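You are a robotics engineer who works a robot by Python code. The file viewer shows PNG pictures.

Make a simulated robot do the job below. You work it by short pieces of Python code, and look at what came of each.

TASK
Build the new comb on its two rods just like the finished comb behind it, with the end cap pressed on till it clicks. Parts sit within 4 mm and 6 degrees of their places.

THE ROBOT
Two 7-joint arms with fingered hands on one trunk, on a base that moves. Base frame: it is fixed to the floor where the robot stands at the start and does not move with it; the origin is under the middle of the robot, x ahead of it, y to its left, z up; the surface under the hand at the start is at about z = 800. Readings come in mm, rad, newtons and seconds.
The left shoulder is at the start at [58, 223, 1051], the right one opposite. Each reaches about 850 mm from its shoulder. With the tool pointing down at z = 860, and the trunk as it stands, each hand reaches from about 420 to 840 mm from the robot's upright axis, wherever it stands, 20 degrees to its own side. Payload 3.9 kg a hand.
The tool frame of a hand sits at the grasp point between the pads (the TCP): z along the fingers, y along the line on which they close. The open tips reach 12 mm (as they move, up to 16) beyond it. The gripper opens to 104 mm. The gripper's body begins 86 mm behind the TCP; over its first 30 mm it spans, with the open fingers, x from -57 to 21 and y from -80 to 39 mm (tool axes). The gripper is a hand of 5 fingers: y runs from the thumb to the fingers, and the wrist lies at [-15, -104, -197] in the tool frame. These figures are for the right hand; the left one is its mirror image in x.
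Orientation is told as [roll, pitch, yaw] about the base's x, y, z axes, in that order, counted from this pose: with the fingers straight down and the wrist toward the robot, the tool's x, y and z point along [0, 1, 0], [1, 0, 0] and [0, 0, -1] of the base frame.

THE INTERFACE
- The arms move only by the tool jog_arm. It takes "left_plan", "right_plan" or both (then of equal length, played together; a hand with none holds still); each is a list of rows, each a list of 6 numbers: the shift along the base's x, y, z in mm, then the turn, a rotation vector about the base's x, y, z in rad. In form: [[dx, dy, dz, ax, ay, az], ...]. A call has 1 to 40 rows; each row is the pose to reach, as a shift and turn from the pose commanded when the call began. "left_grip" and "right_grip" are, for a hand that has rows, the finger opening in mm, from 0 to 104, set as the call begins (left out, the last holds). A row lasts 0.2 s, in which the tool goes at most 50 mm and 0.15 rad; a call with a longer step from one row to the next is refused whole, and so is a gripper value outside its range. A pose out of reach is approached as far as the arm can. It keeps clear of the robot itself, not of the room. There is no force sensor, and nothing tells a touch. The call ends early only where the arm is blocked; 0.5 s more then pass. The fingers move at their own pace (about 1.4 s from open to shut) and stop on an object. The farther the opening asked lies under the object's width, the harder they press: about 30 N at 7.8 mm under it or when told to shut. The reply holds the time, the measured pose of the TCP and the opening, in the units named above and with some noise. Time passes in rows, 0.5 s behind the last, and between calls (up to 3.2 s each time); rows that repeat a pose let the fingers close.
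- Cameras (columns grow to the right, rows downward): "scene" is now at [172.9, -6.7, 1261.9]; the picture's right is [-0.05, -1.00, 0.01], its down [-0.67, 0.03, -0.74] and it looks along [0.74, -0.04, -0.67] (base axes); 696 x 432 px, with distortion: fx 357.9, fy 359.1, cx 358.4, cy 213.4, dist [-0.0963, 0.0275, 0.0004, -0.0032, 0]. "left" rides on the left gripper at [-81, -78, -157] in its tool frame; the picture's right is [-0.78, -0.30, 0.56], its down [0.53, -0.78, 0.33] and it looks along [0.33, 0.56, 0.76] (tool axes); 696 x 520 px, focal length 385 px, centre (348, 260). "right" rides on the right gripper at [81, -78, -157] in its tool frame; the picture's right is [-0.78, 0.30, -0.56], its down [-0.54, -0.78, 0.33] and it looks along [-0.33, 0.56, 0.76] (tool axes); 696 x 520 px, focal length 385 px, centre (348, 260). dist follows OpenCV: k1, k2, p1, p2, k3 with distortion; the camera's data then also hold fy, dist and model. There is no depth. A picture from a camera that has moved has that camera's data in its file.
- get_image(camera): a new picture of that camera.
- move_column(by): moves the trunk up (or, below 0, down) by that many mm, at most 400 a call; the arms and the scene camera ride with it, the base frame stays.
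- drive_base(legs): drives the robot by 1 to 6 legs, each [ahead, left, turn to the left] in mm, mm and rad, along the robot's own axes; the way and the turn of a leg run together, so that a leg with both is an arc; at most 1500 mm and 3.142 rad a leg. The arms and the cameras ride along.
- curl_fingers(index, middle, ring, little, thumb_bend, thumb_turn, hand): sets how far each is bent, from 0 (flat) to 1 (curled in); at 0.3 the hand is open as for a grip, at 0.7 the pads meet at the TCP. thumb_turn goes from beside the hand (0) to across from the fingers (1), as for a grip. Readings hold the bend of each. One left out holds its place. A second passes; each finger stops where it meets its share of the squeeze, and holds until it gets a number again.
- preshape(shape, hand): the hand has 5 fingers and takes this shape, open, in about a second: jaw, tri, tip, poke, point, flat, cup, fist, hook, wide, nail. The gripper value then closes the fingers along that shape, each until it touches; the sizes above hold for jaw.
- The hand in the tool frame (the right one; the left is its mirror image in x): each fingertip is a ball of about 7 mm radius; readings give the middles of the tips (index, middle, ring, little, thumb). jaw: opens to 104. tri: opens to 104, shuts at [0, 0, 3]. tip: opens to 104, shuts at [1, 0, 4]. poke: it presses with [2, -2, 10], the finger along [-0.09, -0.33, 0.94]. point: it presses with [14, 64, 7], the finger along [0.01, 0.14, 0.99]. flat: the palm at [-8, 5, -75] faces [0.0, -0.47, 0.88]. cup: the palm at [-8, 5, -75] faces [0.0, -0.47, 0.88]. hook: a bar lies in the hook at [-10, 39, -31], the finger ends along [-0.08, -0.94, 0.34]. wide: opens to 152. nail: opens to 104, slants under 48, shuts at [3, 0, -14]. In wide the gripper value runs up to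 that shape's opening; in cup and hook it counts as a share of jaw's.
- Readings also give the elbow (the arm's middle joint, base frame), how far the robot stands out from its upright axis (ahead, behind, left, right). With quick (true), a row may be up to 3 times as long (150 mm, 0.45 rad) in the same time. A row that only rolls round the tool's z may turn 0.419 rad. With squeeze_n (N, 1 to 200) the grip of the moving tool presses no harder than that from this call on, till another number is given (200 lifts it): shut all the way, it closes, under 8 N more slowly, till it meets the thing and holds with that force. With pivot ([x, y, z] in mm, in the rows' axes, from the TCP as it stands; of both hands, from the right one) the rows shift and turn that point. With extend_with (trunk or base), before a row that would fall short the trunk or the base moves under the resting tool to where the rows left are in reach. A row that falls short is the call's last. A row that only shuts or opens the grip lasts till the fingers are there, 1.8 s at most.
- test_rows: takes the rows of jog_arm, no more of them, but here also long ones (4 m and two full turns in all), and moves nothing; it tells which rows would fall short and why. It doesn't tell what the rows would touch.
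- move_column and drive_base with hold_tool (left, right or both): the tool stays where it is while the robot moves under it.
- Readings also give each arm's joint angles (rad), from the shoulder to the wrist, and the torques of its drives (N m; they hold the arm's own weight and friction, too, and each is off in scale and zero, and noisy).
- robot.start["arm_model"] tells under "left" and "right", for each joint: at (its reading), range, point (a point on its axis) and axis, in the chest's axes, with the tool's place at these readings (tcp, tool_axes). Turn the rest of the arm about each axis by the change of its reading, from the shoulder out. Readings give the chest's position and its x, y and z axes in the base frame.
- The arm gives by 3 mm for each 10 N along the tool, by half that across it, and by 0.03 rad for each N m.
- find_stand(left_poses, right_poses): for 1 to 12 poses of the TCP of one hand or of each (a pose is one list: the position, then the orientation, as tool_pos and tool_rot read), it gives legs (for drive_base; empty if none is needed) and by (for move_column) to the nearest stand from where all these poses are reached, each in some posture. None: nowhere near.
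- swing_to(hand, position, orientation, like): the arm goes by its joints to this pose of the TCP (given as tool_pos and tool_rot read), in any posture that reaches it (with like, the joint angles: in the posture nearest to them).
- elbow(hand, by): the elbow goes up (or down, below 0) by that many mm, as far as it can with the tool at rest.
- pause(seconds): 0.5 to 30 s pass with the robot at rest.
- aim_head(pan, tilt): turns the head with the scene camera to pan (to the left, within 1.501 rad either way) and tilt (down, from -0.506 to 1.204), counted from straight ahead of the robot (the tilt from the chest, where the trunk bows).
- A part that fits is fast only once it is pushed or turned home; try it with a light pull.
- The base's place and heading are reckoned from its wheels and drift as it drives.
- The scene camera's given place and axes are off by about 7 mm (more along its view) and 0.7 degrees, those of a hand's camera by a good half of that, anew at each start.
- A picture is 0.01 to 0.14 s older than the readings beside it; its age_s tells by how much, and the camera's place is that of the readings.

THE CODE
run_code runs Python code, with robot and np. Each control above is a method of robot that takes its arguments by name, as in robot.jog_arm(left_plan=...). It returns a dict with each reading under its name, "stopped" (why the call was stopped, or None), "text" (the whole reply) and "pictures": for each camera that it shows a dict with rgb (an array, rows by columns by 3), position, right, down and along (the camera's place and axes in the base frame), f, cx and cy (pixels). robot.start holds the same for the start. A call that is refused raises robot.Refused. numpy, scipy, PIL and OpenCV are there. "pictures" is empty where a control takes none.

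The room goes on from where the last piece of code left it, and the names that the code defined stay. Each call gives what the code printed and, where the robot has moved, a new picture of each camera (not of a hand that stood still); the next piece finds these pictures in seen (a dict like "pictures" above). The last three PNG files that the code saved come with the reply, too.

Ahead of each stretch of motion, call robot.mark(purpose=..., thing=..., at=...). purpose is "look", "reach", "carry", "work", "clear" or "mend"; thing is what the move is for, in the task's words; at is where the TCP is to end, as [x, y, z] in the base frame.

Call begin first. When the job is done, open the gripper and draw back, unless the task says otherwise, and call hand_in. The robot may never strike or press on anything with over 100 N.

Request:
begin()

```text
The code runs in /workdir/runs/start0.
time_s: 0.0
left_tool_pos: [491.3, 51.5, 1128.5]
left_tool_rot: [0.002, 0.001, -0.001]
left_finger_gap: 103.6
left_shape: jaw
left_bend: [0.3, 0.3, 0.3, 0.3, 0.3, 0.97]
left_fingertips: [[-6.4, 57.3, 3.1], [11.0, 58.8, 3.8], [27.7, 60.2, -0.3], [43.5, 57.1, -19.8], [0.2, -59.2, 1.8]]
left_joint angles: [2.028, 0.33, -1.016, 1.656, 1.241, -2.011, 1.155]
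left_joint torques: [15.51, -0.05, 6.37, -3.26, -0.47, 0.38, 0.19]
left_elbow: [356.2, 311.9, 1146.4]
right_tool_pos: [374.9, -336.6, 1098.3]
right_tool_rot: [0.002, 0.002, -0.001]
right_finger_gap: 103.8
right_shape: jaw
right_bend: [0.3, 0.3, 0.3, 0.3, 0.3, 0.97]
right_fingertips: [[5.7, 57.8, 2.5], [-10.8, 59.3, 3.8], [-28.5, 58.5, -0.2], [-43.1, 56.0, -18.9], [-0.9, -58.4, 1.6]]
right_joint angles: [0.478, 2.065, 0.312, 2.1, 1.951, -1.292, 0.634]
right_joint torques: [5.56, 9.03, 5.29, -4.01, -0.69, 0.58, 0.09]
right_elbow: [29.2, -509.7, 1206.3]
trunk travel left (down, up): [-175.0, 216.0]
robot x, y, heading: [-0.7, -0.2, 0.001]
stands out: [568.0, 424.0, 386.0, 590.0]
chest position: [19.9, -1.0, 1056.7]
chest axes: [[0.9859, 0.0002, -0.1676], [0.0, 1.0, 0.0014], [0.1676, -0.0013, 0.9859]]
head pan, tilt: [-0.051, 0.565]
at 0 s; pictures: scene, right, left
```

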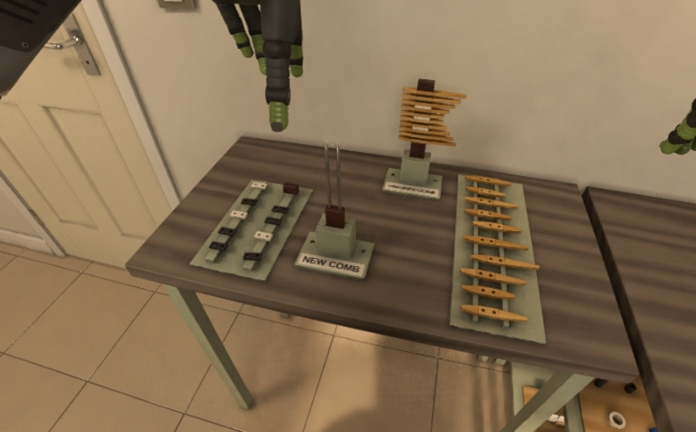

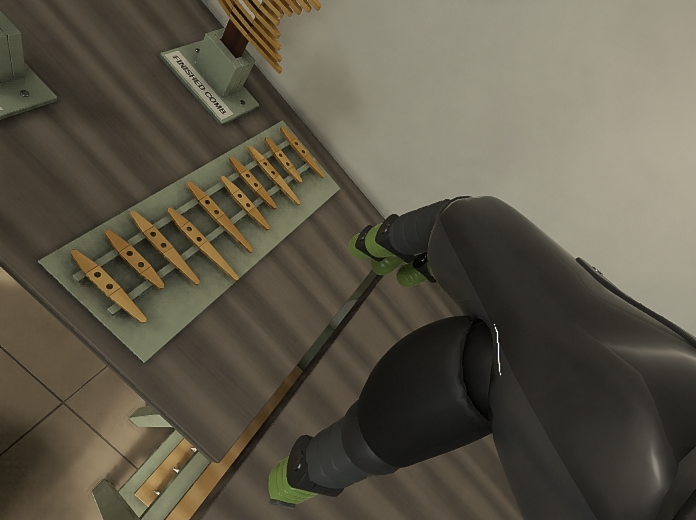

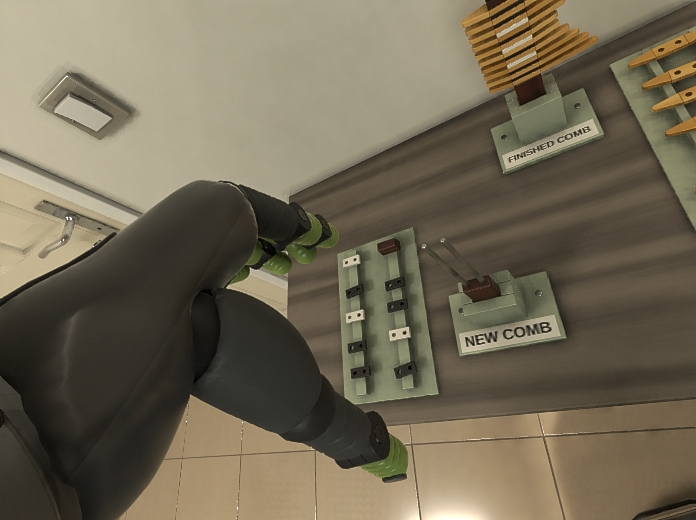

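```python
import cv2, json
from PIL import Image
S=robot.start
print(S.keys())
print(S['text'])
for k,p in S['pictures'].items():
    print(k,{a:(b if a!='rgb' else b.shape) for a,b in p.items()})
print(S['arm_model'])
def crop(p,x0,y0,x1,y1,s,name):
    im=p['rgb'] if isinstance(p,dict) else p
    c=cv2.resize(np.ascontiguousarray(im[y0:y1,x0:x1]),None,fx=s,fy=s,interpolation=cv2.INTER_CUBIC)
    Image.fromarray(c).save(name)
P0=S['pictures']
crop(P0['scene'],370,65,490,205,8,'a.png')
crop(P0['left'],440,0,620,185,6,'b.png')
crop(P0['right'],30,100,360,380,4,'c.png')
```

```text
dict_keys(['stopped', 'text', 'time_s', 'left_tool_pos', 'left_tool_rot', 'left_finger_gap', 'left_shape', 'left_bend', 'left_fingertips', 'left_joint angles', 'left_joint torques', 'left_elbow', 'right_tool_pos', 'right_tool_rot', 'right_finger_gap', 'right_shape', 'right_bend', 'right_fingertips', 'right_joint angles', 'right_joint torques', 'right_elbow', 'trunk travel left (down, up)', 'robot x, y, heading', 'stands out', 'chest position', 'chest axes', 'head pan, tilt', 'pictures', 'arm_model'])
time_s: 0.0
left_tool_pos: [491.3, 51.5, 1128.5]
left_tool_rot: [0.002, 0.001, -0.001]
left_finger_gap: 103.6
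left_shape: jaw
left_bend: [0.3, 0.3, 0.3, 0.3, 0.3, 0.97]
left_fingertips: [[-6.4, 57.3, 3.1], [11.0, 58.8, 3.8], [27.7, 60.2, -0.3], [43.5, 57.1, -19.8], [0.2, -59.2, 1.8]]
left_joint angles: [2.028, 0.33, -1.016, 1.656, 1.241, -2.011, 1.155]
left_joint torques: [15.51, -0.05, 6.37, -3.26, -0.47, 0.38, 0.19]
left_elbow: [356.2, 311.9, 1146.4]
right_tool_pos: [374.9, -336.6, 1098.3]
right_tool_rot: [0.002, 0.002, -0.001]
right_finger_gap: 103.8
right_shape: jaw
right_bend: [0.3, 0.3, 0.3, 0.3, 0.3, 0.97]
right_fingertips: [[5.7, 57.8, 2.5], [-10.8, 59.3, 3.8], [-28.5, 58.5, -0.2], [-43.1, 56.0, -18.9], [-0.9, -58.4, 1.6]]
right_joint angles: [0.478, 2.065, 0.312, 2.1, 1.951, -1.292, 0.634]
right_joint torques: [5.56, 9.03, 5.29, -4.01, -0.69, 0.58, 0.09]
right_elbow: [29.2, -509.7, 1206.3]
trunk travel left (down, up): [-175.0, 216.0]
robot x, y, heading: [-0.7, -0.2, 0.001]
stands out: [568.0, 424.0, 386.0, 590.0]
chest position: [19.9, -1.0, 1056.7]
chest axes: [[0.9859, 0.0002, -0.1676], [0.0, 1.0, 0.0014], [0.1676, -0.0013, 0.9859]]
head pan, tilt: [-0.051, 0.565]
scene {'position': array([ 172.9,   -6.7, 1261.9]), 'right': array([-0.0506, -0.9987,  0.0072]), 'down': array([-0.669 ,  0.0285, -0.7427]), 'along': array([ 0.7416, -0.0424, -0.6695]), 'f': 357.9, 'cx': 358.4, 'cy': 213.4, 'fy': 359.1, 'dist': array([-0.0963,  0.0275,  0.0004, -0.0032,  0.    ]), 'model': 'radial', 'age_s': 0.038, 'rgb': (432, 696, 3)}
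right {'position': array([ 297.9, -255.4, 1255.4]), 'right': array([ 0.297 , -0.7771,  0.5548]), 'down': array([-0.7766, -0.5347, -0.3333]), 'along': array([ 0.5557, -0.3318, -0.7624]), 'f': 385.0, 'cx': 348.0, 'cy': 260.0, 'age_s': 0.031, 'rgb': (520, 696, 3)}
left {'position': array([ 414.5,  -30.8, 1285.7]), 'right': array([-0.2961, -0.7757, -0.5573]), 'down': array([-0.7776,  0.5346, -0.331 ]), 'along': array([ 0.5547,  0.3354, -0.7615]), 'f': 385.0, 'cx': 348.0, 'cy': 260.0, 'age_s': 0.016, 'rgb': (520, 696, 3)}
{'left': {'at': [2.0286, 0.33057, -1.01508, 1.65579, 1.24041, -2.00992, 1.15611], 'range': [[-1.15192, 2.96706], [-0.40143, 2.56563], [-2.56563, 2.56563], [0.03491, 2.51327], [-2.86234, 2.86234], [-2.00713, 2.00713], [-3.00197, 3.00197]], 'point': [[38.9, 155.0, 0.3], [38.9, 224.5, 0.2], [122.2, 256.4, 41.3], [317.0, 314.9, 149.2], [328.2, 239.9, 212.6], [316.2, 69.8, 327.5], [356.1, 69.7, 289.7]], 'axis': [[-0.0002, -1.0, 0.0013], [-0.4429, 0.0013, 0.8965], [-0.8481, -0.325, -0.4185], [0.5297, -0.5001, -0.6851], [0.0587, 0.8274, -0.5586], [-0.6285, -0.4041, -0.6645], [-0.7269, 0.0013, 0.6867]], 'slides': [False, False, False, False, False, False, False], 'tcp': [452.1, 54.5, 150.5], 'tool_axes': [[0.0, 1.0, -0.0018], [0.9859, 0.0003, 0.1672], [0.1672, -0.0018, -0.9859]]}, 'right': {'at': [0.4777, 2.06403, 0.31189, 2.09928, 1.95093, -1.29172, 0.6339], 'range': [[-1.15192, 2.96706], [-0.40143, 2.56563], [-2.56563, 2.56563], [0.03491, 2.51327], [-2.86234, 2.86234], [-2.00713, 2.00713], [-3.00197, 3.00197]], 'point': [[38.8, -152.1, 0.7], [38.8, -221.6, 0.8], [17.3, -308.1, 42.2], [-18.3, -507.1, 152.4], [56.0, -465.6, 202.6], [206.6, -348.4, 279.3], [246.5, -348.5, 241.6]], 'axis': [[-0.0002, -1.0, 0.0013], [-0.8876, -0.0004, -0.4606], [-0.2183, -0.8802, 0.4214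], [-0.6584, 0.4515, 0.6022], [0.7321, 0.5699, 0.3731], [0.4066, -0.805, 0.432], [0.7271, -0.0012, -0.6865]], 'slides': [False, False, False, False, False, False, False], 'tcp': [342.6, -333.8, 102.3], 'tool_axes': [[0.0001, 1.0, -0.0017], [0.9859, 0.0002, 0.1676], [0.1676, -0.0017, -0.9859]]}}
at 0 s; pictures: a.png, b.png, c.png
```

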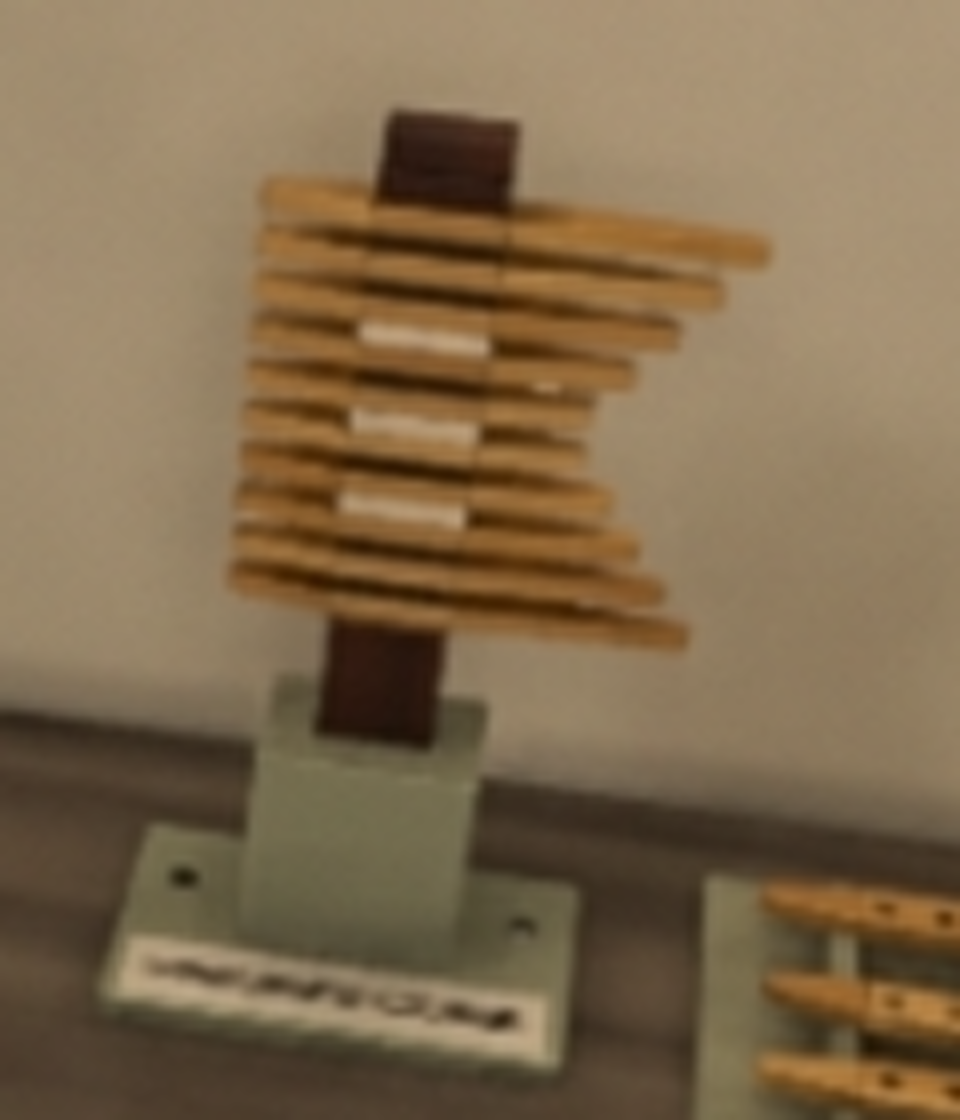

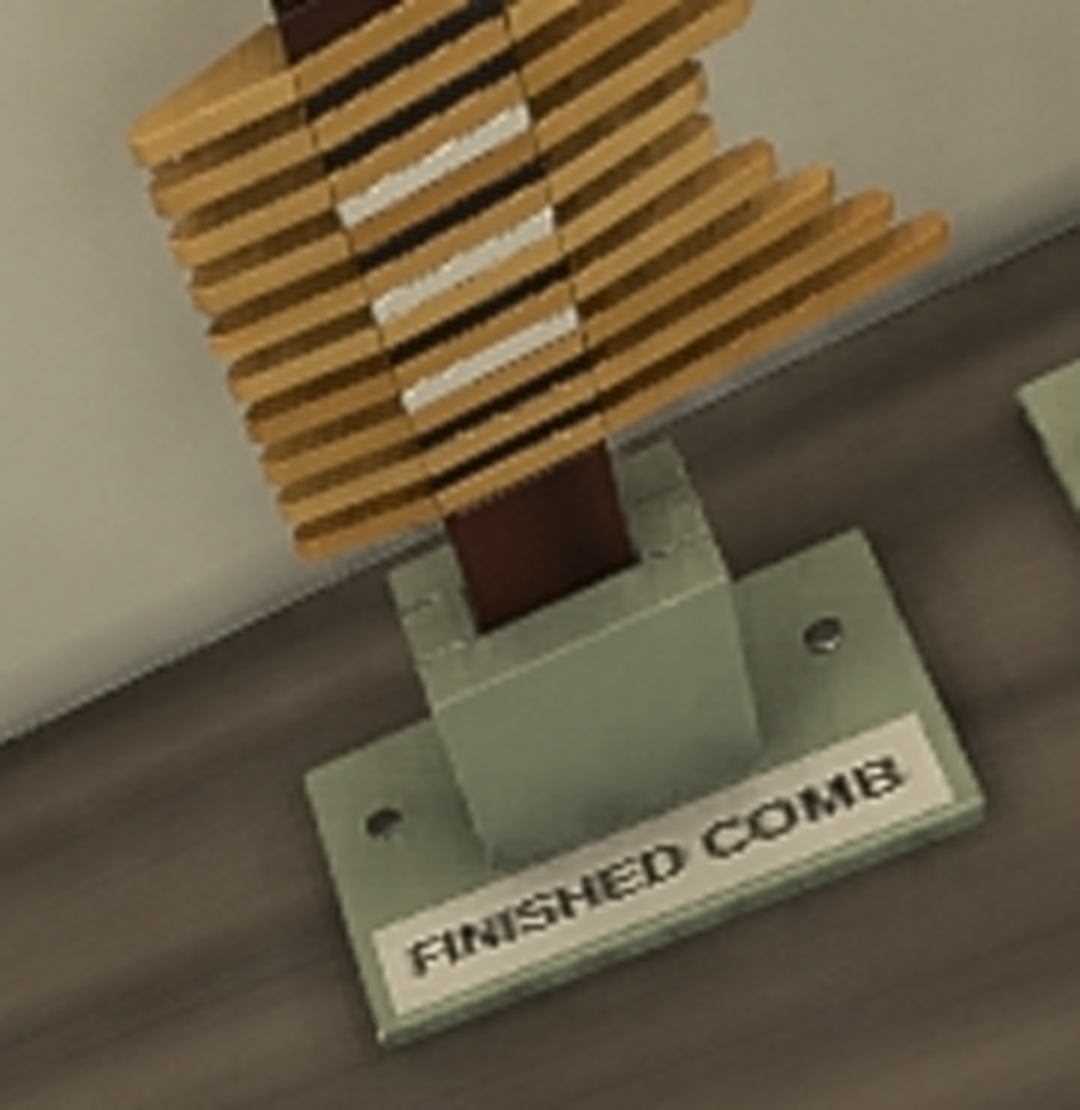

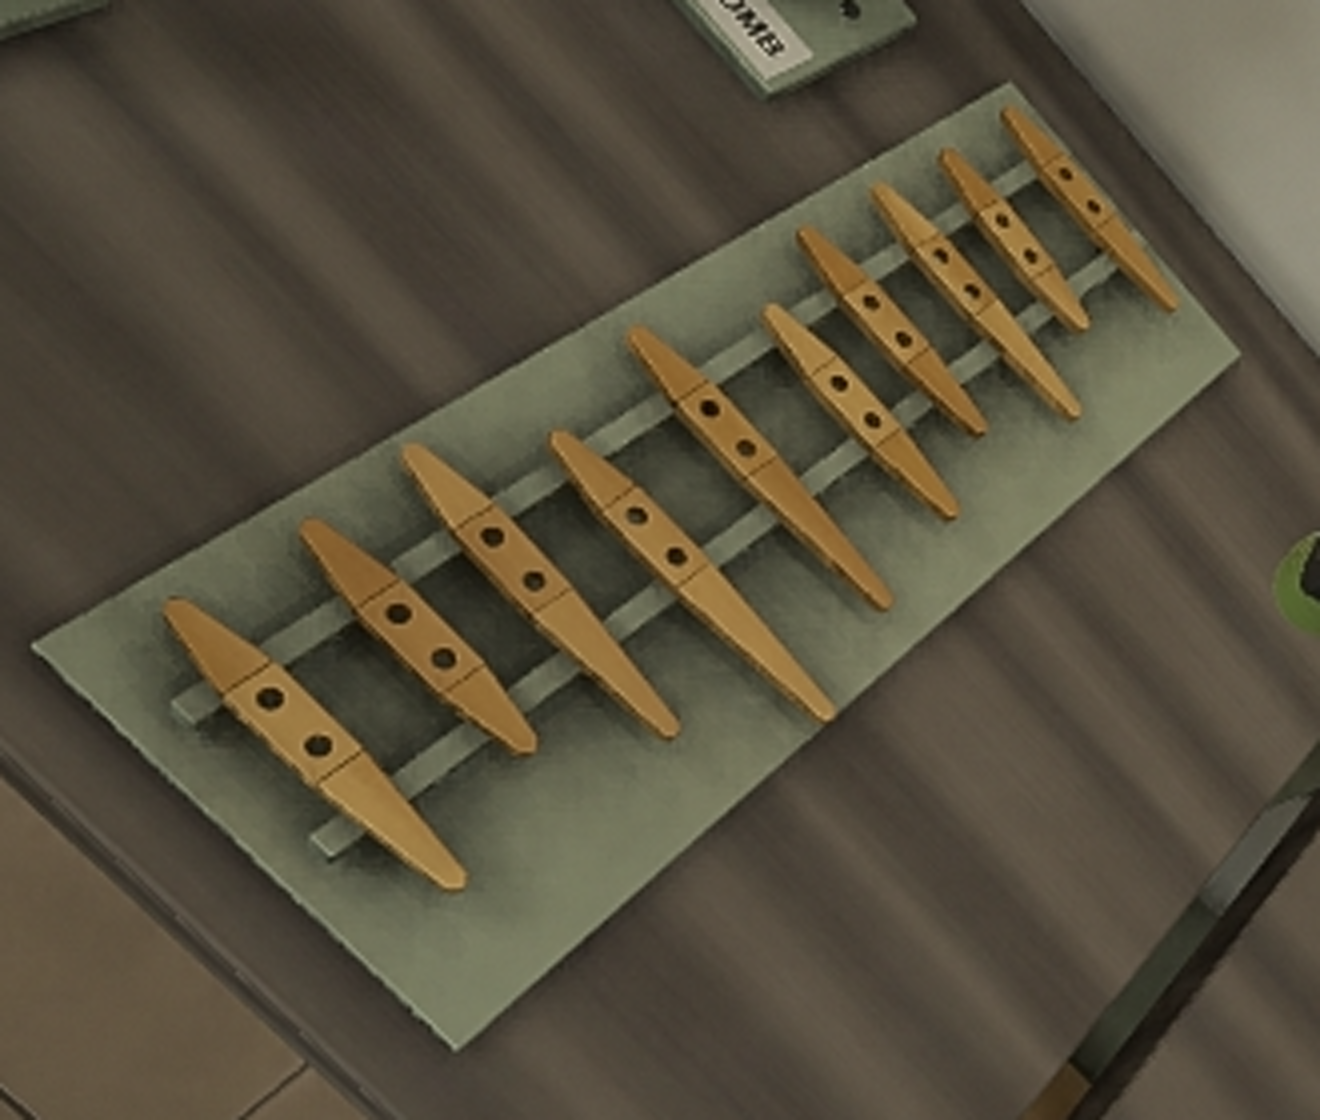

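```python
crop(P0['left'],325,215,585,415,5,'a.png')
crop(P0['scene'],180,130,390,290,6,'b.png')
crop(P0['scene'],435,160,560,350,6,'c.png')
```

```text
at 0 s; pictures: a.png, b.png, c.png
```

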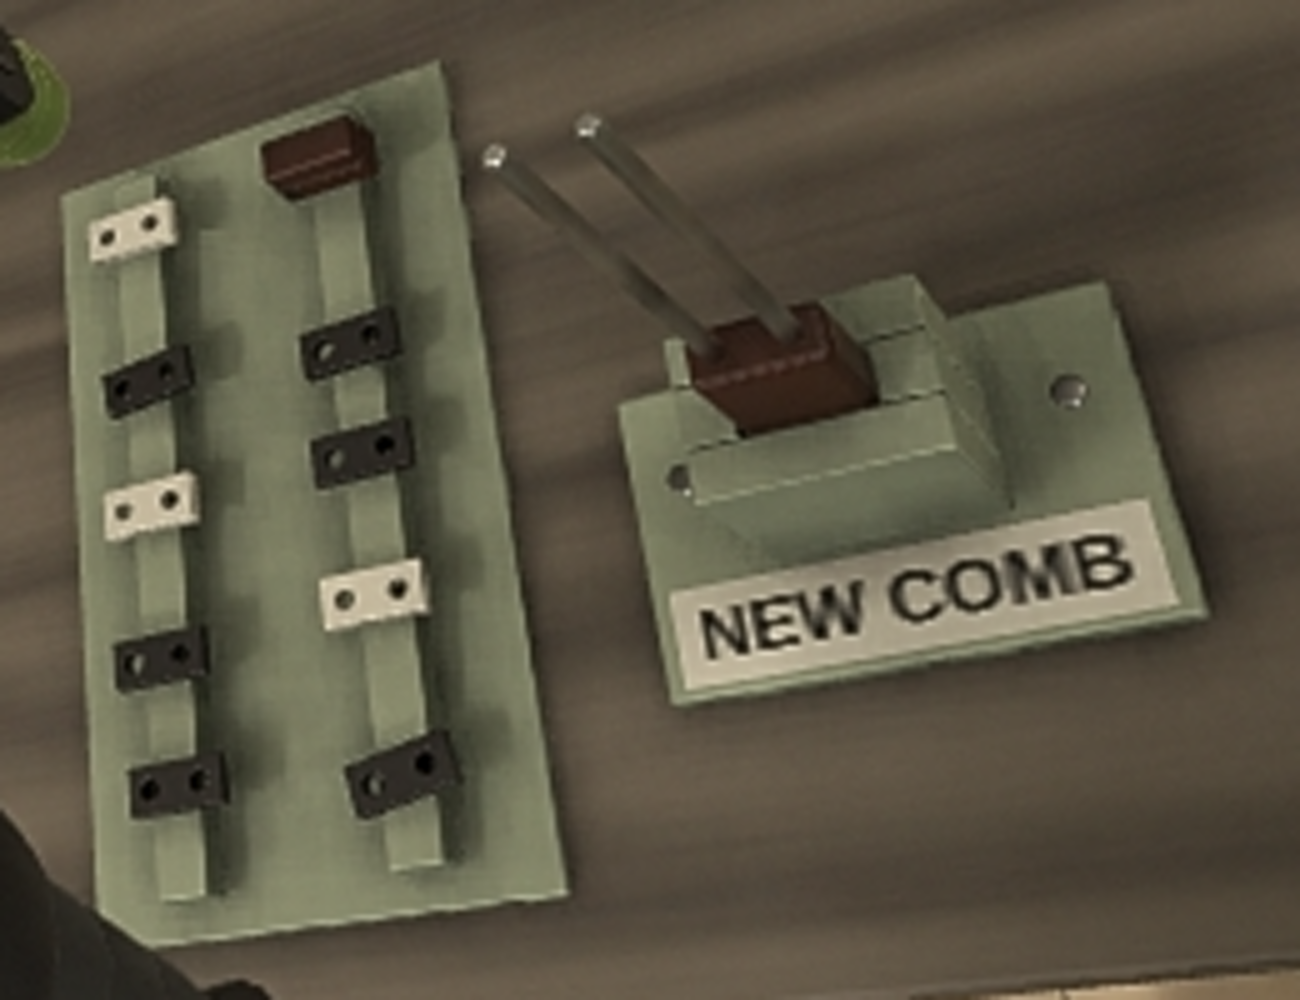

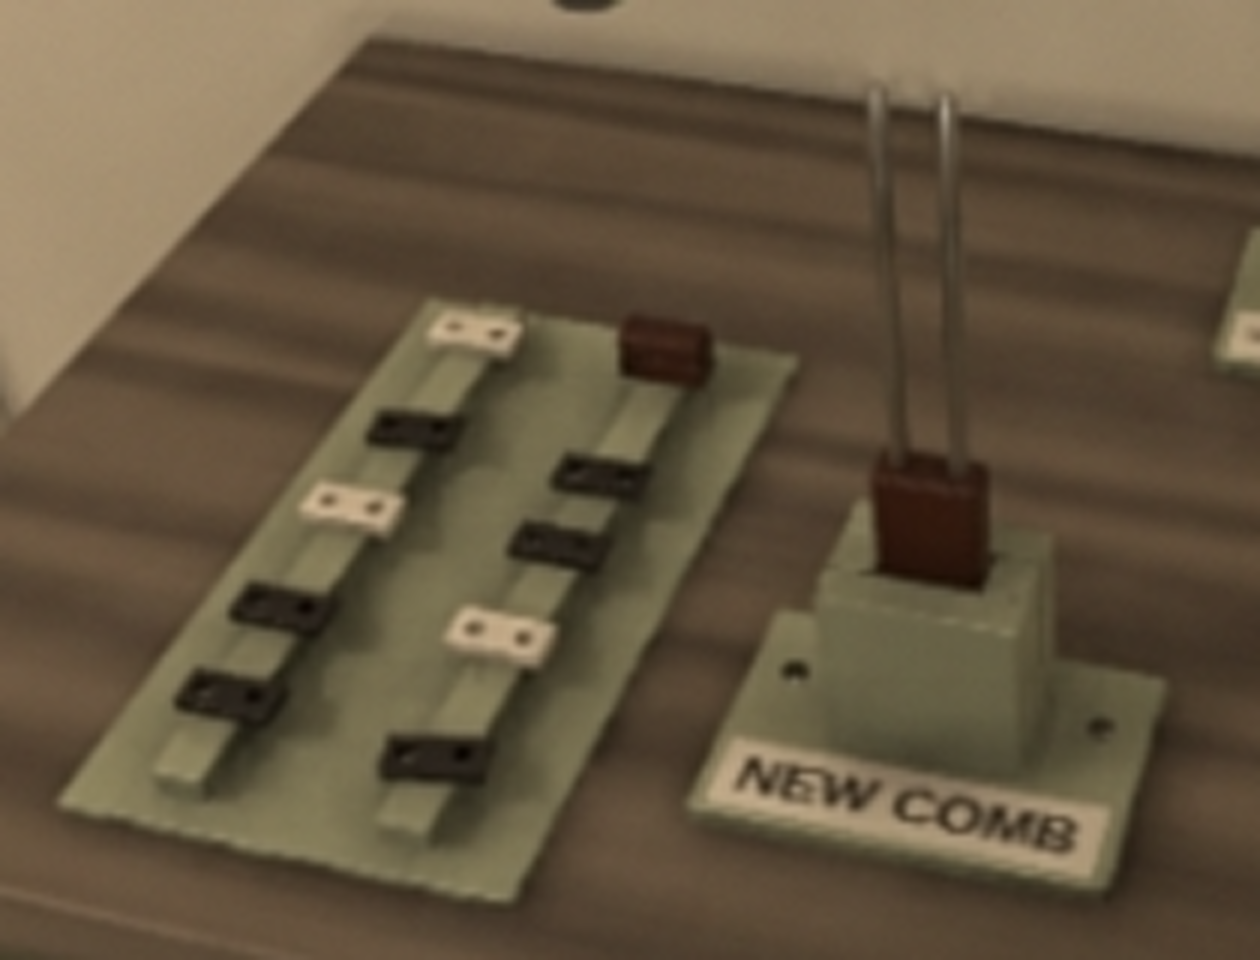

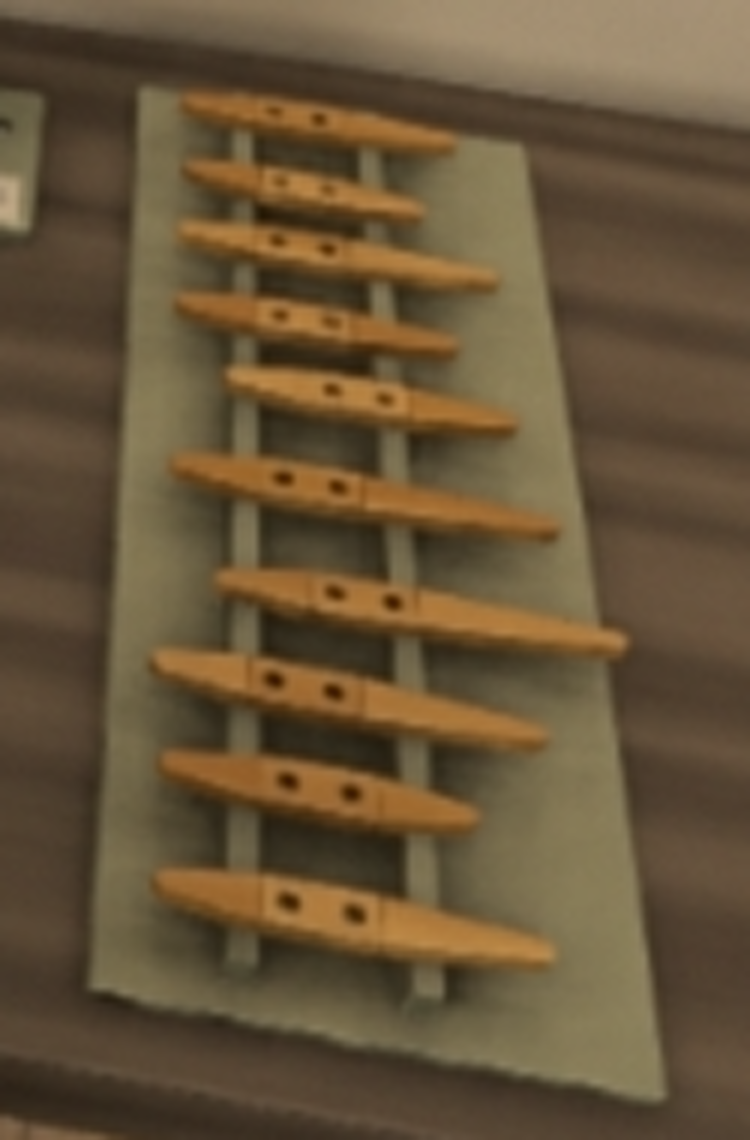

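```python
from scipy.spatial.transform import Rotation as Rot
from scipy.optimize import least_squares
np.set_printoptions(precision=2,suppress=True,linewidth=160)
def camR(p):
    M=np.array([p['right'],p['down'],p['along']],float).T
    u,s,vt=np.linalg.svd(M); return u@vt
def Kd(p):
    K=np.array([[p['f'],0,p['cx']],[0,p.get('fy',p['f']),p['cy']],[0,0,1.]])
    return K,np.array(p.get('dist',np.zeros(5)),float)
def proj(p,X):
    X=np.atleast_2d(np.array(X,float)); K,d=Kd(p)
    Xc=(X-p['position'])@camR(p)
    uv,_=cv2.projectPoints(Xc,np.zeros(3),np.zeros(3),K,d)
    return uv.reshape(-1,2)
def ray(p,uv):
    K,d=Kd(p)
    n=cv2.undistortPointsIter(np.array(uv,float).reshape(-1,1,2),K,d,None,None,(3,50,1e-9)).reshape(-1,2)
    v=np.c_[n,np.ones(len(n))]@camR(p).T
    return v/np.linalg.norm(v,axis=1)[:,None]
def onz(p,uv,z):
    v=ray(p,uv); t=(z-p['position'][2])/v[:,2]
    return p['position']+v*t[:,None]
def tri(obs):
    A=np.zeros((3,3));b=np.zeros(3)
    for p,uv in obs:
        v=ray(p,uv)[0];M=np.eye(3)-np.outer(v,v);A+=M;b+=M@p['position']
    X=np.linalg.solve(A,b)
    return X,[proj(p,X)[0]-uv for p,uv in obs]
def avg(cam,n=8):
    ims=[];ps=[]
    for i in range(n):
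        r=robot.get_image(camera=cam); p=r['pictures'][cam]; ims.append(p['rgb'].astype(float)); ps.append(p)
    q=dict(ps[-1]); q['rgbf']=np.mean(ims,0); q['rgb']=np.clip(q['rgbf']+.5,0,255).astype(np.uint8)
    for k in ['position','right','down','along']: q[k]=np.mean([p[k] for p in ps],0)
    q['r']=r; q['all']=ps
    return q
A0={c:avg(c) for c in ['scene','left','right']}
for c in A0:
    print(c,np.array([p['position'] for p in A0[c]['all']]).std(0),A0[c]['position'],A0[c]['along'])
print(A0['left']['r']['text'])
def cz(uv,x0,y0,s): return (np.array(uv,float)+.5)/s-.5+[x0,y0]
crop(A0['scene'],180,130,390,290,6,'b.png')
crop(A0['left'],325,215,585,415,5,'a.png')
```

```text
scene [0. 0. 0.] [ 172.9   -6.7 1261.9] [ 0.74 -0.04 -0.67]
left [0. 0. 0.] [ 414.5  -30.8 1285.7] [ 0.55  0.34 -0.76]
right [0. 0. 0.] [ 297.9 -255.4 1255.4] [ 0.56 -0.33 -0.76]
taken
at 0 s; pictures: b.png, a.png
```

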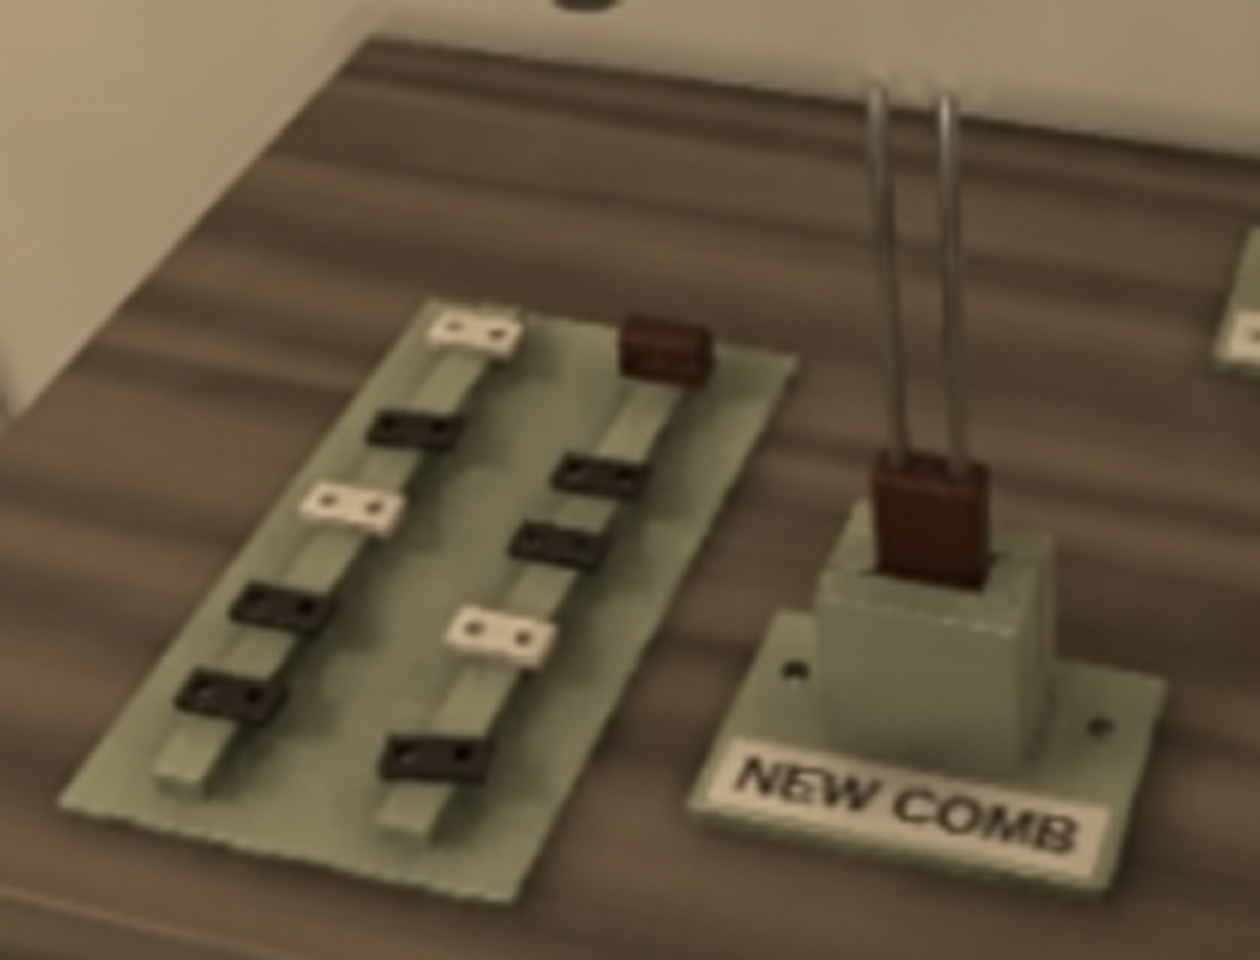

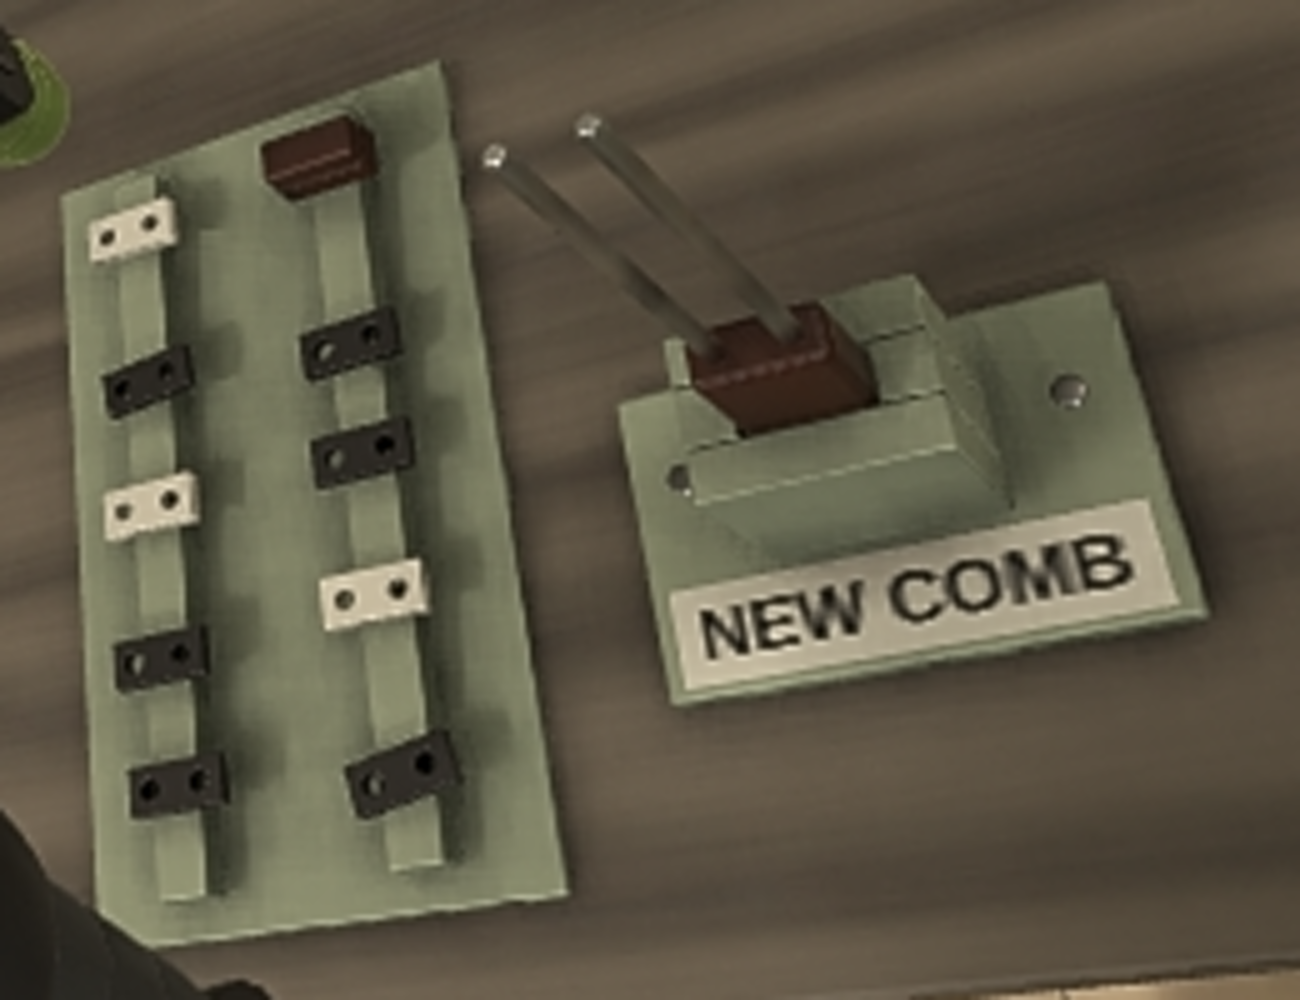

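```python
sL=lambda uv:cz(uv,180,130,6); lL=lambda uv:cz(uv,325,215,5); sR=lambda uv:cz(uv,435,160,6); rR=lambda uv:cz(uv,30,100,4)
sF=lambda uv:cz(uv,370,65,8); lF=lambda uv:cz(uv,440,0,6)
OB={}
for n,a,b in [('rodL',(877,90),(494,156)),('rodR',(946,98),(588,124)),('nFL',(688,803),(672,697)),('nFR',(1108,882),(1207,610)),('nBR',(1167,682),(1105,283)),('nBL',(777,612),(619,407)),
 ('nsR',(1100,727),(1068,390)),('tBR',(798,356),(440,62)),('tBL',(428,299),(62,195)),('tFR',(518,903),(568,893)),
 ('W1a',(455,327),(107,237)),('W1b',(497,333),(150,223)),('W2a',(328,500),(123,511)),('W2b',(374,507),(170,499)),('W3a',(474,628),(344,599)),('W3b',(523,637),(398,589)),
 ('hFL',(874,474),(697,388)),('hFR',(986,489),(833,350)),('blkFL',(818,592),(697,503)),('blkFR',(1014,633),(955,449))]:
    OB[n]={'scene':sL(a),'left':lL(b)}
TH=[((289,902),(355,913),(270,698),(318,745)),((288,781),(351,792),(399,613),(443,657)),((273,680),(334,691),(492,536),(534,580)),((336,592),(393,601),(637,515),(676,555)),((283,478),(338,486),(710,407),(746,447)),((333,389),(385,398),(839,383),(873,419)),((280,315),(331,321),(871,301),(904,338)),((278,240),(327,248),(941,255),(972,290)),((281,182),(328,189),(1002,220),(1031,256)),((274,111),(319,119),(1066,174),(1094,206))]
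for i,t in enumerate(TH):
    OB[f'T{i}a']={'scene':sR(t[0]),'right':rR(t[2])};OB[f'T{i}b']={'scene':sR(t[1]),'right':rR(t[3])}
OB['mFL']={'scene':sR((90,988)),'right':rR((33,645))}
OB['mFR']={'scene':sR((667,1100)),'right':rR((456,1048))}
OB['mBR']={'scene':sR((523,145)),'right':rR((1241,353))}
OB['mBL']={'scene':sR((139,86)),'right':rR((1009,82)),'left':lF((1018,395))}
OB['fsL']={'scene':sF((184,877)),'left':lF((384,823))}
OB['fsR']={'scene':sF((523,925)),'left':lF((823,636)),'right':rR((850,8))}
for n,o in OB.items():
    X,e=tri([(A0[c],uv) for c,uv in o.items()]); print(n,X,np.round(np.ravel(e),1))
crop(A0['right'],0,0,340,140,4,'a.png')
crop(A0['left'],590,0,696,260,5,'b.png')
```

```text
rodL [ 576.46   16.55 1019.7 ] [-2.5 -0.6  4.  -1.5]
rodR [ 572.14    1.48 1019.72] [-2.3 -0.5  3.7 -1.5]
nFL [541.05  75.73 829.3 ] [-2.3 -0.5  3.  -0.9]
nFR [505.89 -32.64 834.34] [-1.9 -0.1  2.9 -1. ]
nBR [578.59 -53.82 828.46] [-1.6 -0.1  2.4 -1. ]
nBL [611.27  55.47 828.46] [-1.7 -0.4  2.2 -0.8]
nsR [560.41 -34.32 831.21] [-1.5 -0.1  2.2 -0.9]
tBR [730.85  54.76 827.16] [-1.4 -0.3  1.9 -0.7]
tBL [772.21 183.27 824.58] [-1.3 -0.5  1.7 -0.5]
tFR [512.   117.86 827.8 ] [-3.3 -0.9  4.2 -1.2]
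W1a [737.79 166.51 838.56] [-1.8 -0.7  2.3 -0.6]
W1b [732.71 151.66 839.25] [-1.6 -0.6  2.1 -0.6]
W2a [654.71 191.21 838.86] [-2.2 -0.9  2.8 -0.7]
W2b [649.82 176.06 839.62] [-2.  -0.8  2.6 -0.7]
W3a [598.69 138.94 839.07] [-2.3 -0.7  3.  -0.9]
W3b [593.5  124.19 839.98] [-2.2 -0.7  2.8 -0.8]
hFL [568.03  22.36 917.36] [-2.1 -0.4  3.1 -1.1]
hFR [560.57  -4.29 918.02] [-2.5 -0.4  3.7 -1.4]
blkFL [557.94  38.14 888.05] [-2.4 -0.5  3.3 -1.1]
blkFR [542.96 -10.88 886.09] [-1.9 -0.2  2.8 -1.1]
T0a [ 425.02 -195.8   844.14] [ 3.1  4.4  0.8 -7.3]
T0b [ 420.58 -210.19  844.67] [ 3.3  4.5  0.7 -7.5]
T1a [ 459.01 -206.04  842.53] [ 2.8  4.1  0.7 -6.7]
T1b [ 454.5  -220.35  843.03] [ 2.9  4.1  0.7 -6.7]
T2a [ 490.37 -211.91  841.05] [ 2.5  3.9  0.7 -6.3]
T2b [ 485.74 -226.54  841.2 ] [ 2.7  4.   0.7 -6.4]
T3a [ 518.79 -237.97  839.78] [ 2.4  3.7  0.7 -5.9]
T3b [ 514.65 -252.4   839.85] [ 2.6  3.8  0.7 -6.1]
T4a [ 562.84 -237.18  837.3 ] [ 1.9  3.3  0.7 -5.1]
T4b [ 558.05 -251.69  837.87] [ 2.1  3.5  0.7 -5.5]
T5a [ 598.04 -263.84  835.76] [ 1.9  3.3  0.8 -5.1]
T5b [ 594.09 -278.5   835.36] [ 2.   3.3  0.8 -5.1]
T6a [ 632.87 -258.44  834.25] [ 1.5  2.9  0.8 -4.4]
T6b [ 628.31 -273.27  834.78] [ 1.7  3.1  0.8 -4.8]
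T7a [ 667.8  -268.93  833.71] [ 1.4  2.9  0.9 -4.4]
T7b [ 663.51 -283.81  833.49] [ 1.5  2.9  0.9 -4.4]
T8a [ 699.56 -280.17  831.74] [ 1.3  2.7  0.9 -4. ]
T8b [ 694.97 -295.15  831.43] [ 1.4  2.9  0.9 -4.4]
T9a [ 740.34 -291.06  829.73] [ 1.2  2.6  0.9 -3.9]
T9b [ 736.61 -306.11  828.94] [ 1.2  2.6  0.9 -3.8]
mFL [ 414.27 -149.08  830.96] [ 2.8  4.3  0.8 -7.2]
mFR [ 376.61 -273.86  830.79] [ 4.7  5.   0.5 -8.6]
mBR [ 739.58 -387.78  812.41] [ 1.6  3.   0.9 -4.4]
mBL [ 777.48 -255.61  813.71] [ 0.8  2.7  0.8 -3.8  0.5 -0.7]
fsL [ 768.28 -109.24  830.05] [-0.6  0.   0.9 -0.6]
fsR [ 748.01 -196.58  821.46] [ 0.1  2.4  1.3 -0.5  1.1 -3.7]
at 0 s; pictures: a.png, b.png
```

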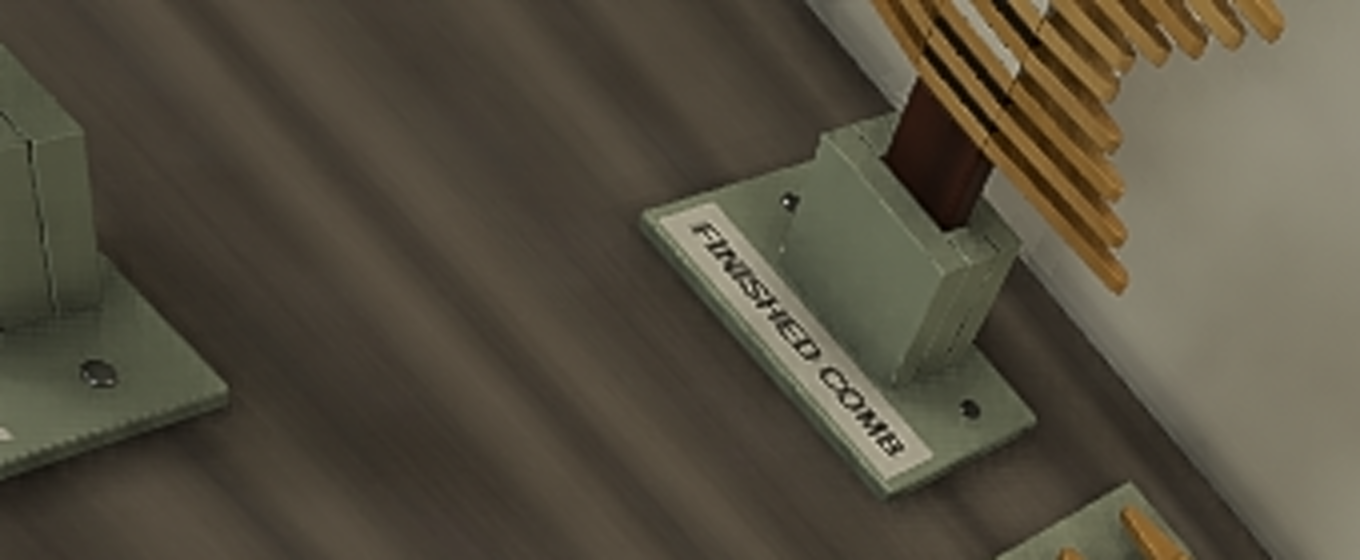

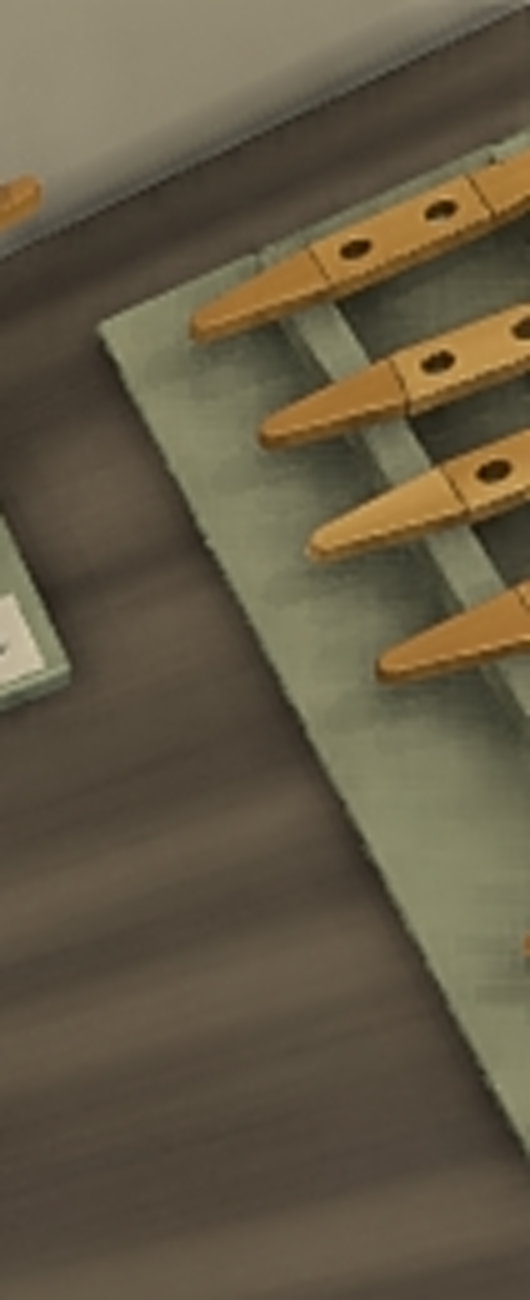

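```python
r2=lambda uv:cz(uv,0,0,4); l2=lambda uv:cz(uv,590,0,5)
OB['nsR']['right']=r2((99,374)); OB['nBR']['right']=r2((228,388)); OB['fsL']['right']=r2((790,202)); OB['fsR']['right']=r2((970,409))
OB['T9a']['left']=l2((355,248));OB['T9b']['left']=l2((441,210));OB['T8a']['left']=l2((437,362));OB['T7a']['left']=l2((493,470));OB['mBL']['left']=l2((99,325))
OB['fbFL']={'scene':sF((101,988)),'left':lF((380,1035)),'right':r2((641,214))}
OB['fbFR']={'scene':sF((565,1057)),'left':lF((984,805)),'right':r2((888,487))}
OB['fbBR']={'scene':sF((578,888)),'left':lF((861,530)),'right':r2((1036,417))}
del OB['nFR']
def adj(p,d):
    q=dict(p);R=camR(p)@Rot.from_rotvec(d[3:6]).as_matrix()
    q['position']=p['position']+camR(p)@d[:3];q['right'],q['down'],q['along']=R.T
    return q
names=list(OB);cams=['scene','left','right']
X0=np.array([tri([(A0[c],uv) for c,uv in OB[n].items()])[0] for n in names])
groups=[[n for n in names if n[0]=='T'],[n for n in names if n[0]=='W'],['mFL','mFR','mBR','mBL','tBR','tBL','tFR'],['nFL','nBR','nBL','fbFL','fbFR','fbBR'],['rodL','rodR'],['nsR','fsL','fsR']]
def res(x):
    D=x[:18].reshape(3,6);X=x[18:].reshape(-1,3);r=[]
    for ci,c in enumerate(cams):
        q=adj(A0[c],D[ci]);idx=[i for i,n in enumerate(names) if c in OB[n]]
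        r+=list(((proj(q,X[idx])-np.array([OB[names[i]][c] for i in idx]))/0.35).ravel())
        s=1 if c=='scene' else .55
        r+=list(D[ci,:3]/(np.array([3.5,3.5,6])*s))+list(D[ci,3:]/(0.008*s))
    for g in groups:
        z=X[[names.index(n) for n in g],2];r+=list((z-z.mean())/0.3)
    return np.array(r)
sol=least_squares(res,np.r_[np.zeros(18),X0.ravel()],loss='soft_l1',x_scale='jac')
D0=sol.x[:18].reshape(3,6);XX=dict(zip(names,sol.x[18:].reshape(-1,3)))
print(D0[:,:3],np.degrees(D0[:,3:]),np.sqrt(np.mean(sol.fun**2)))
for n in names:print(n,XX[n])
C0={c:adj(A0[c],D0[i]) for i,c in enumerate(cams)}
zt=XX['T0a'][2]
tipsL=[(171,600),(308,522),(408,447),(555,433),(633,328),(768,306),(802,229),(876,185),(945,150),(1006,108)]
tipsR=[(459,884),(530,749),(674,735),(829,716),(888,605),(953,516),(982,431),(1077,415),(1085,327),(1174,307)]
for i in range(10):
    a,b=XX[f'T{i}a'],XX[f'T{i}b'];c=(a+b)/2
    l=onz(C0['right'],rR(tipsL[i]),zt)[0];r=onz(C0['right'],rR(tipsR[i]),zt)[0];d=l-r
    print(i,c,'pitch %.1f'%np.linalg.norm(a-b),'L %.1f R %.1f'%(np.linalg.norm(l-c),np.linalg.norm(r-c)),'yaw %.1f'%np.degrees(np.arctan2(-d[0],d[1])))
```

```text
[[ -7.7    0.59 -17.68]
 [  1.95   1.49  -1.74]
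 [  1.54  -2.9    4.71]] [[-0.56  0.32  0.55]
 [ 0.03 -0.02  0.06]
 [ 0.07  0.01 -0.09]] 0.5827090657373655
rodL [ 576.17   19.12 1017.1 ]
rodR [ 571.65    3.64 1017.13]
nFL [542.93  81.98 814.94]
nBR [581.05 -52.93 815.  ]
nBL [614.92  60.16 814.96]
nsR [562.84 -32.88 815.61]
tBR [741.22  59.45 809.93]
tBL [782.64 192.28 809.9 ]
tFR [514.31 127.72 809.93]
W1a [746.39 174.9  825.2 ]
W1b [741.62 159.71 825.21]
W2a [660.97 201.37 825.19]
W2b [656.32 185.89 825.21]
W3a [602.87 147.44 825.18]
W3b [597.91 132.34 825.21]
hFL [569.89  25.82 908.03]
hFR [562.25  -1.34 908.54]
blkFL [560.2   42.62 876.42]
blkFR [544.59  -8.42 874.1 ]
T0a [ 429.08 -198.24  825.47]
T0b [ 424.46 -213.32  825.52]
T1a [ 463.81 -208.86  825.47]
T1b [ 459.21 -223.78  825.52]
T2a [ 495.6  -214.87  825.46]
T2b [ 490.74 -230.08  825.48]
T3a [ 524.07 -241.72  825.49]
T3b [ 519.69 -256.67  825.5 ]
T4a [ 567.97 -240.5   825.45]
T4b [ 563.19 -255.55  825.49]
T5a [ 602.5  -267.62  825.47]
T5b [ 598.12 -282.53  825.47]
T6a [ 637.05 -261.7   825.46]
T6b [ 632.54 -276.98  825.49]
T7a [ 671.96 -272.44  825.5 ]
T7b [ 667.1  -287.38  825.49]
T8a [ 702.55 -283.39  825.46]
T8b [ 696.85 -298.37  825.46]
T9a [ 741.15 -293.61  825.42]
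T9b [ 736.34 -308.71  825.46]
mFL [ 418.7  -149.15  809.85]
mFR [ 378.13 -280.29  809.89]
mBR [ 737.23 -390.38  809.88]
mBL [ 777.85 -258.39  809.88]
fsL [ 776.53 -111.4   815.71]
fsR [ 749.99 -198.68  815.62]
fbFL [728.88 -83.56 814.96]
fbFR [ 694.27 -195.41  815.13]
fbBR [ 767.79 -218.14  815.01]
0 [ 426.77 -205.78  825.49] pitch 15.8 L 39.9 R 55.4 yaw -17.4
1 [ 461.51 -216.32  825.49] pitch 15.6 L 39.2 R 39.9 yaw -17.7
2 [ 493.17 -222.48  825.47] pitch 16.0 L 39.4 R 64.2 yaw -18.8
3 [ 521.88 -249.2   825.5 ] pitch 15.6 L 39.4 R 71.4 yaw -16.6
4 [ 565.58 -248.03  825.47] pitch 15.8 L 39.6 R 71.8 yaw -17.5
5 [ 600.31 -275.08  825.47] pitch 15.5 L 39.9 R 47.9 yaw -18.3
6 [ 634.79 -269.34  825.47] pitch 15.9 L 39.5 R 47.8 yaw -17.4
7 [ 669.53 -279.91  825.49] pitch 15.7 L 39.6 R 64.0 yaw -17.5
8 [ 699.7  -290.88  825.46] pitch 16.0 L 39.5 R 40.0 yaw -20.9
9 [ 738.75 -301.16  825.44] pitch 15.8 L 39.7 R 56.0 yaw -17.8
at 0 s; pictures: none, as the robot has not moved
```

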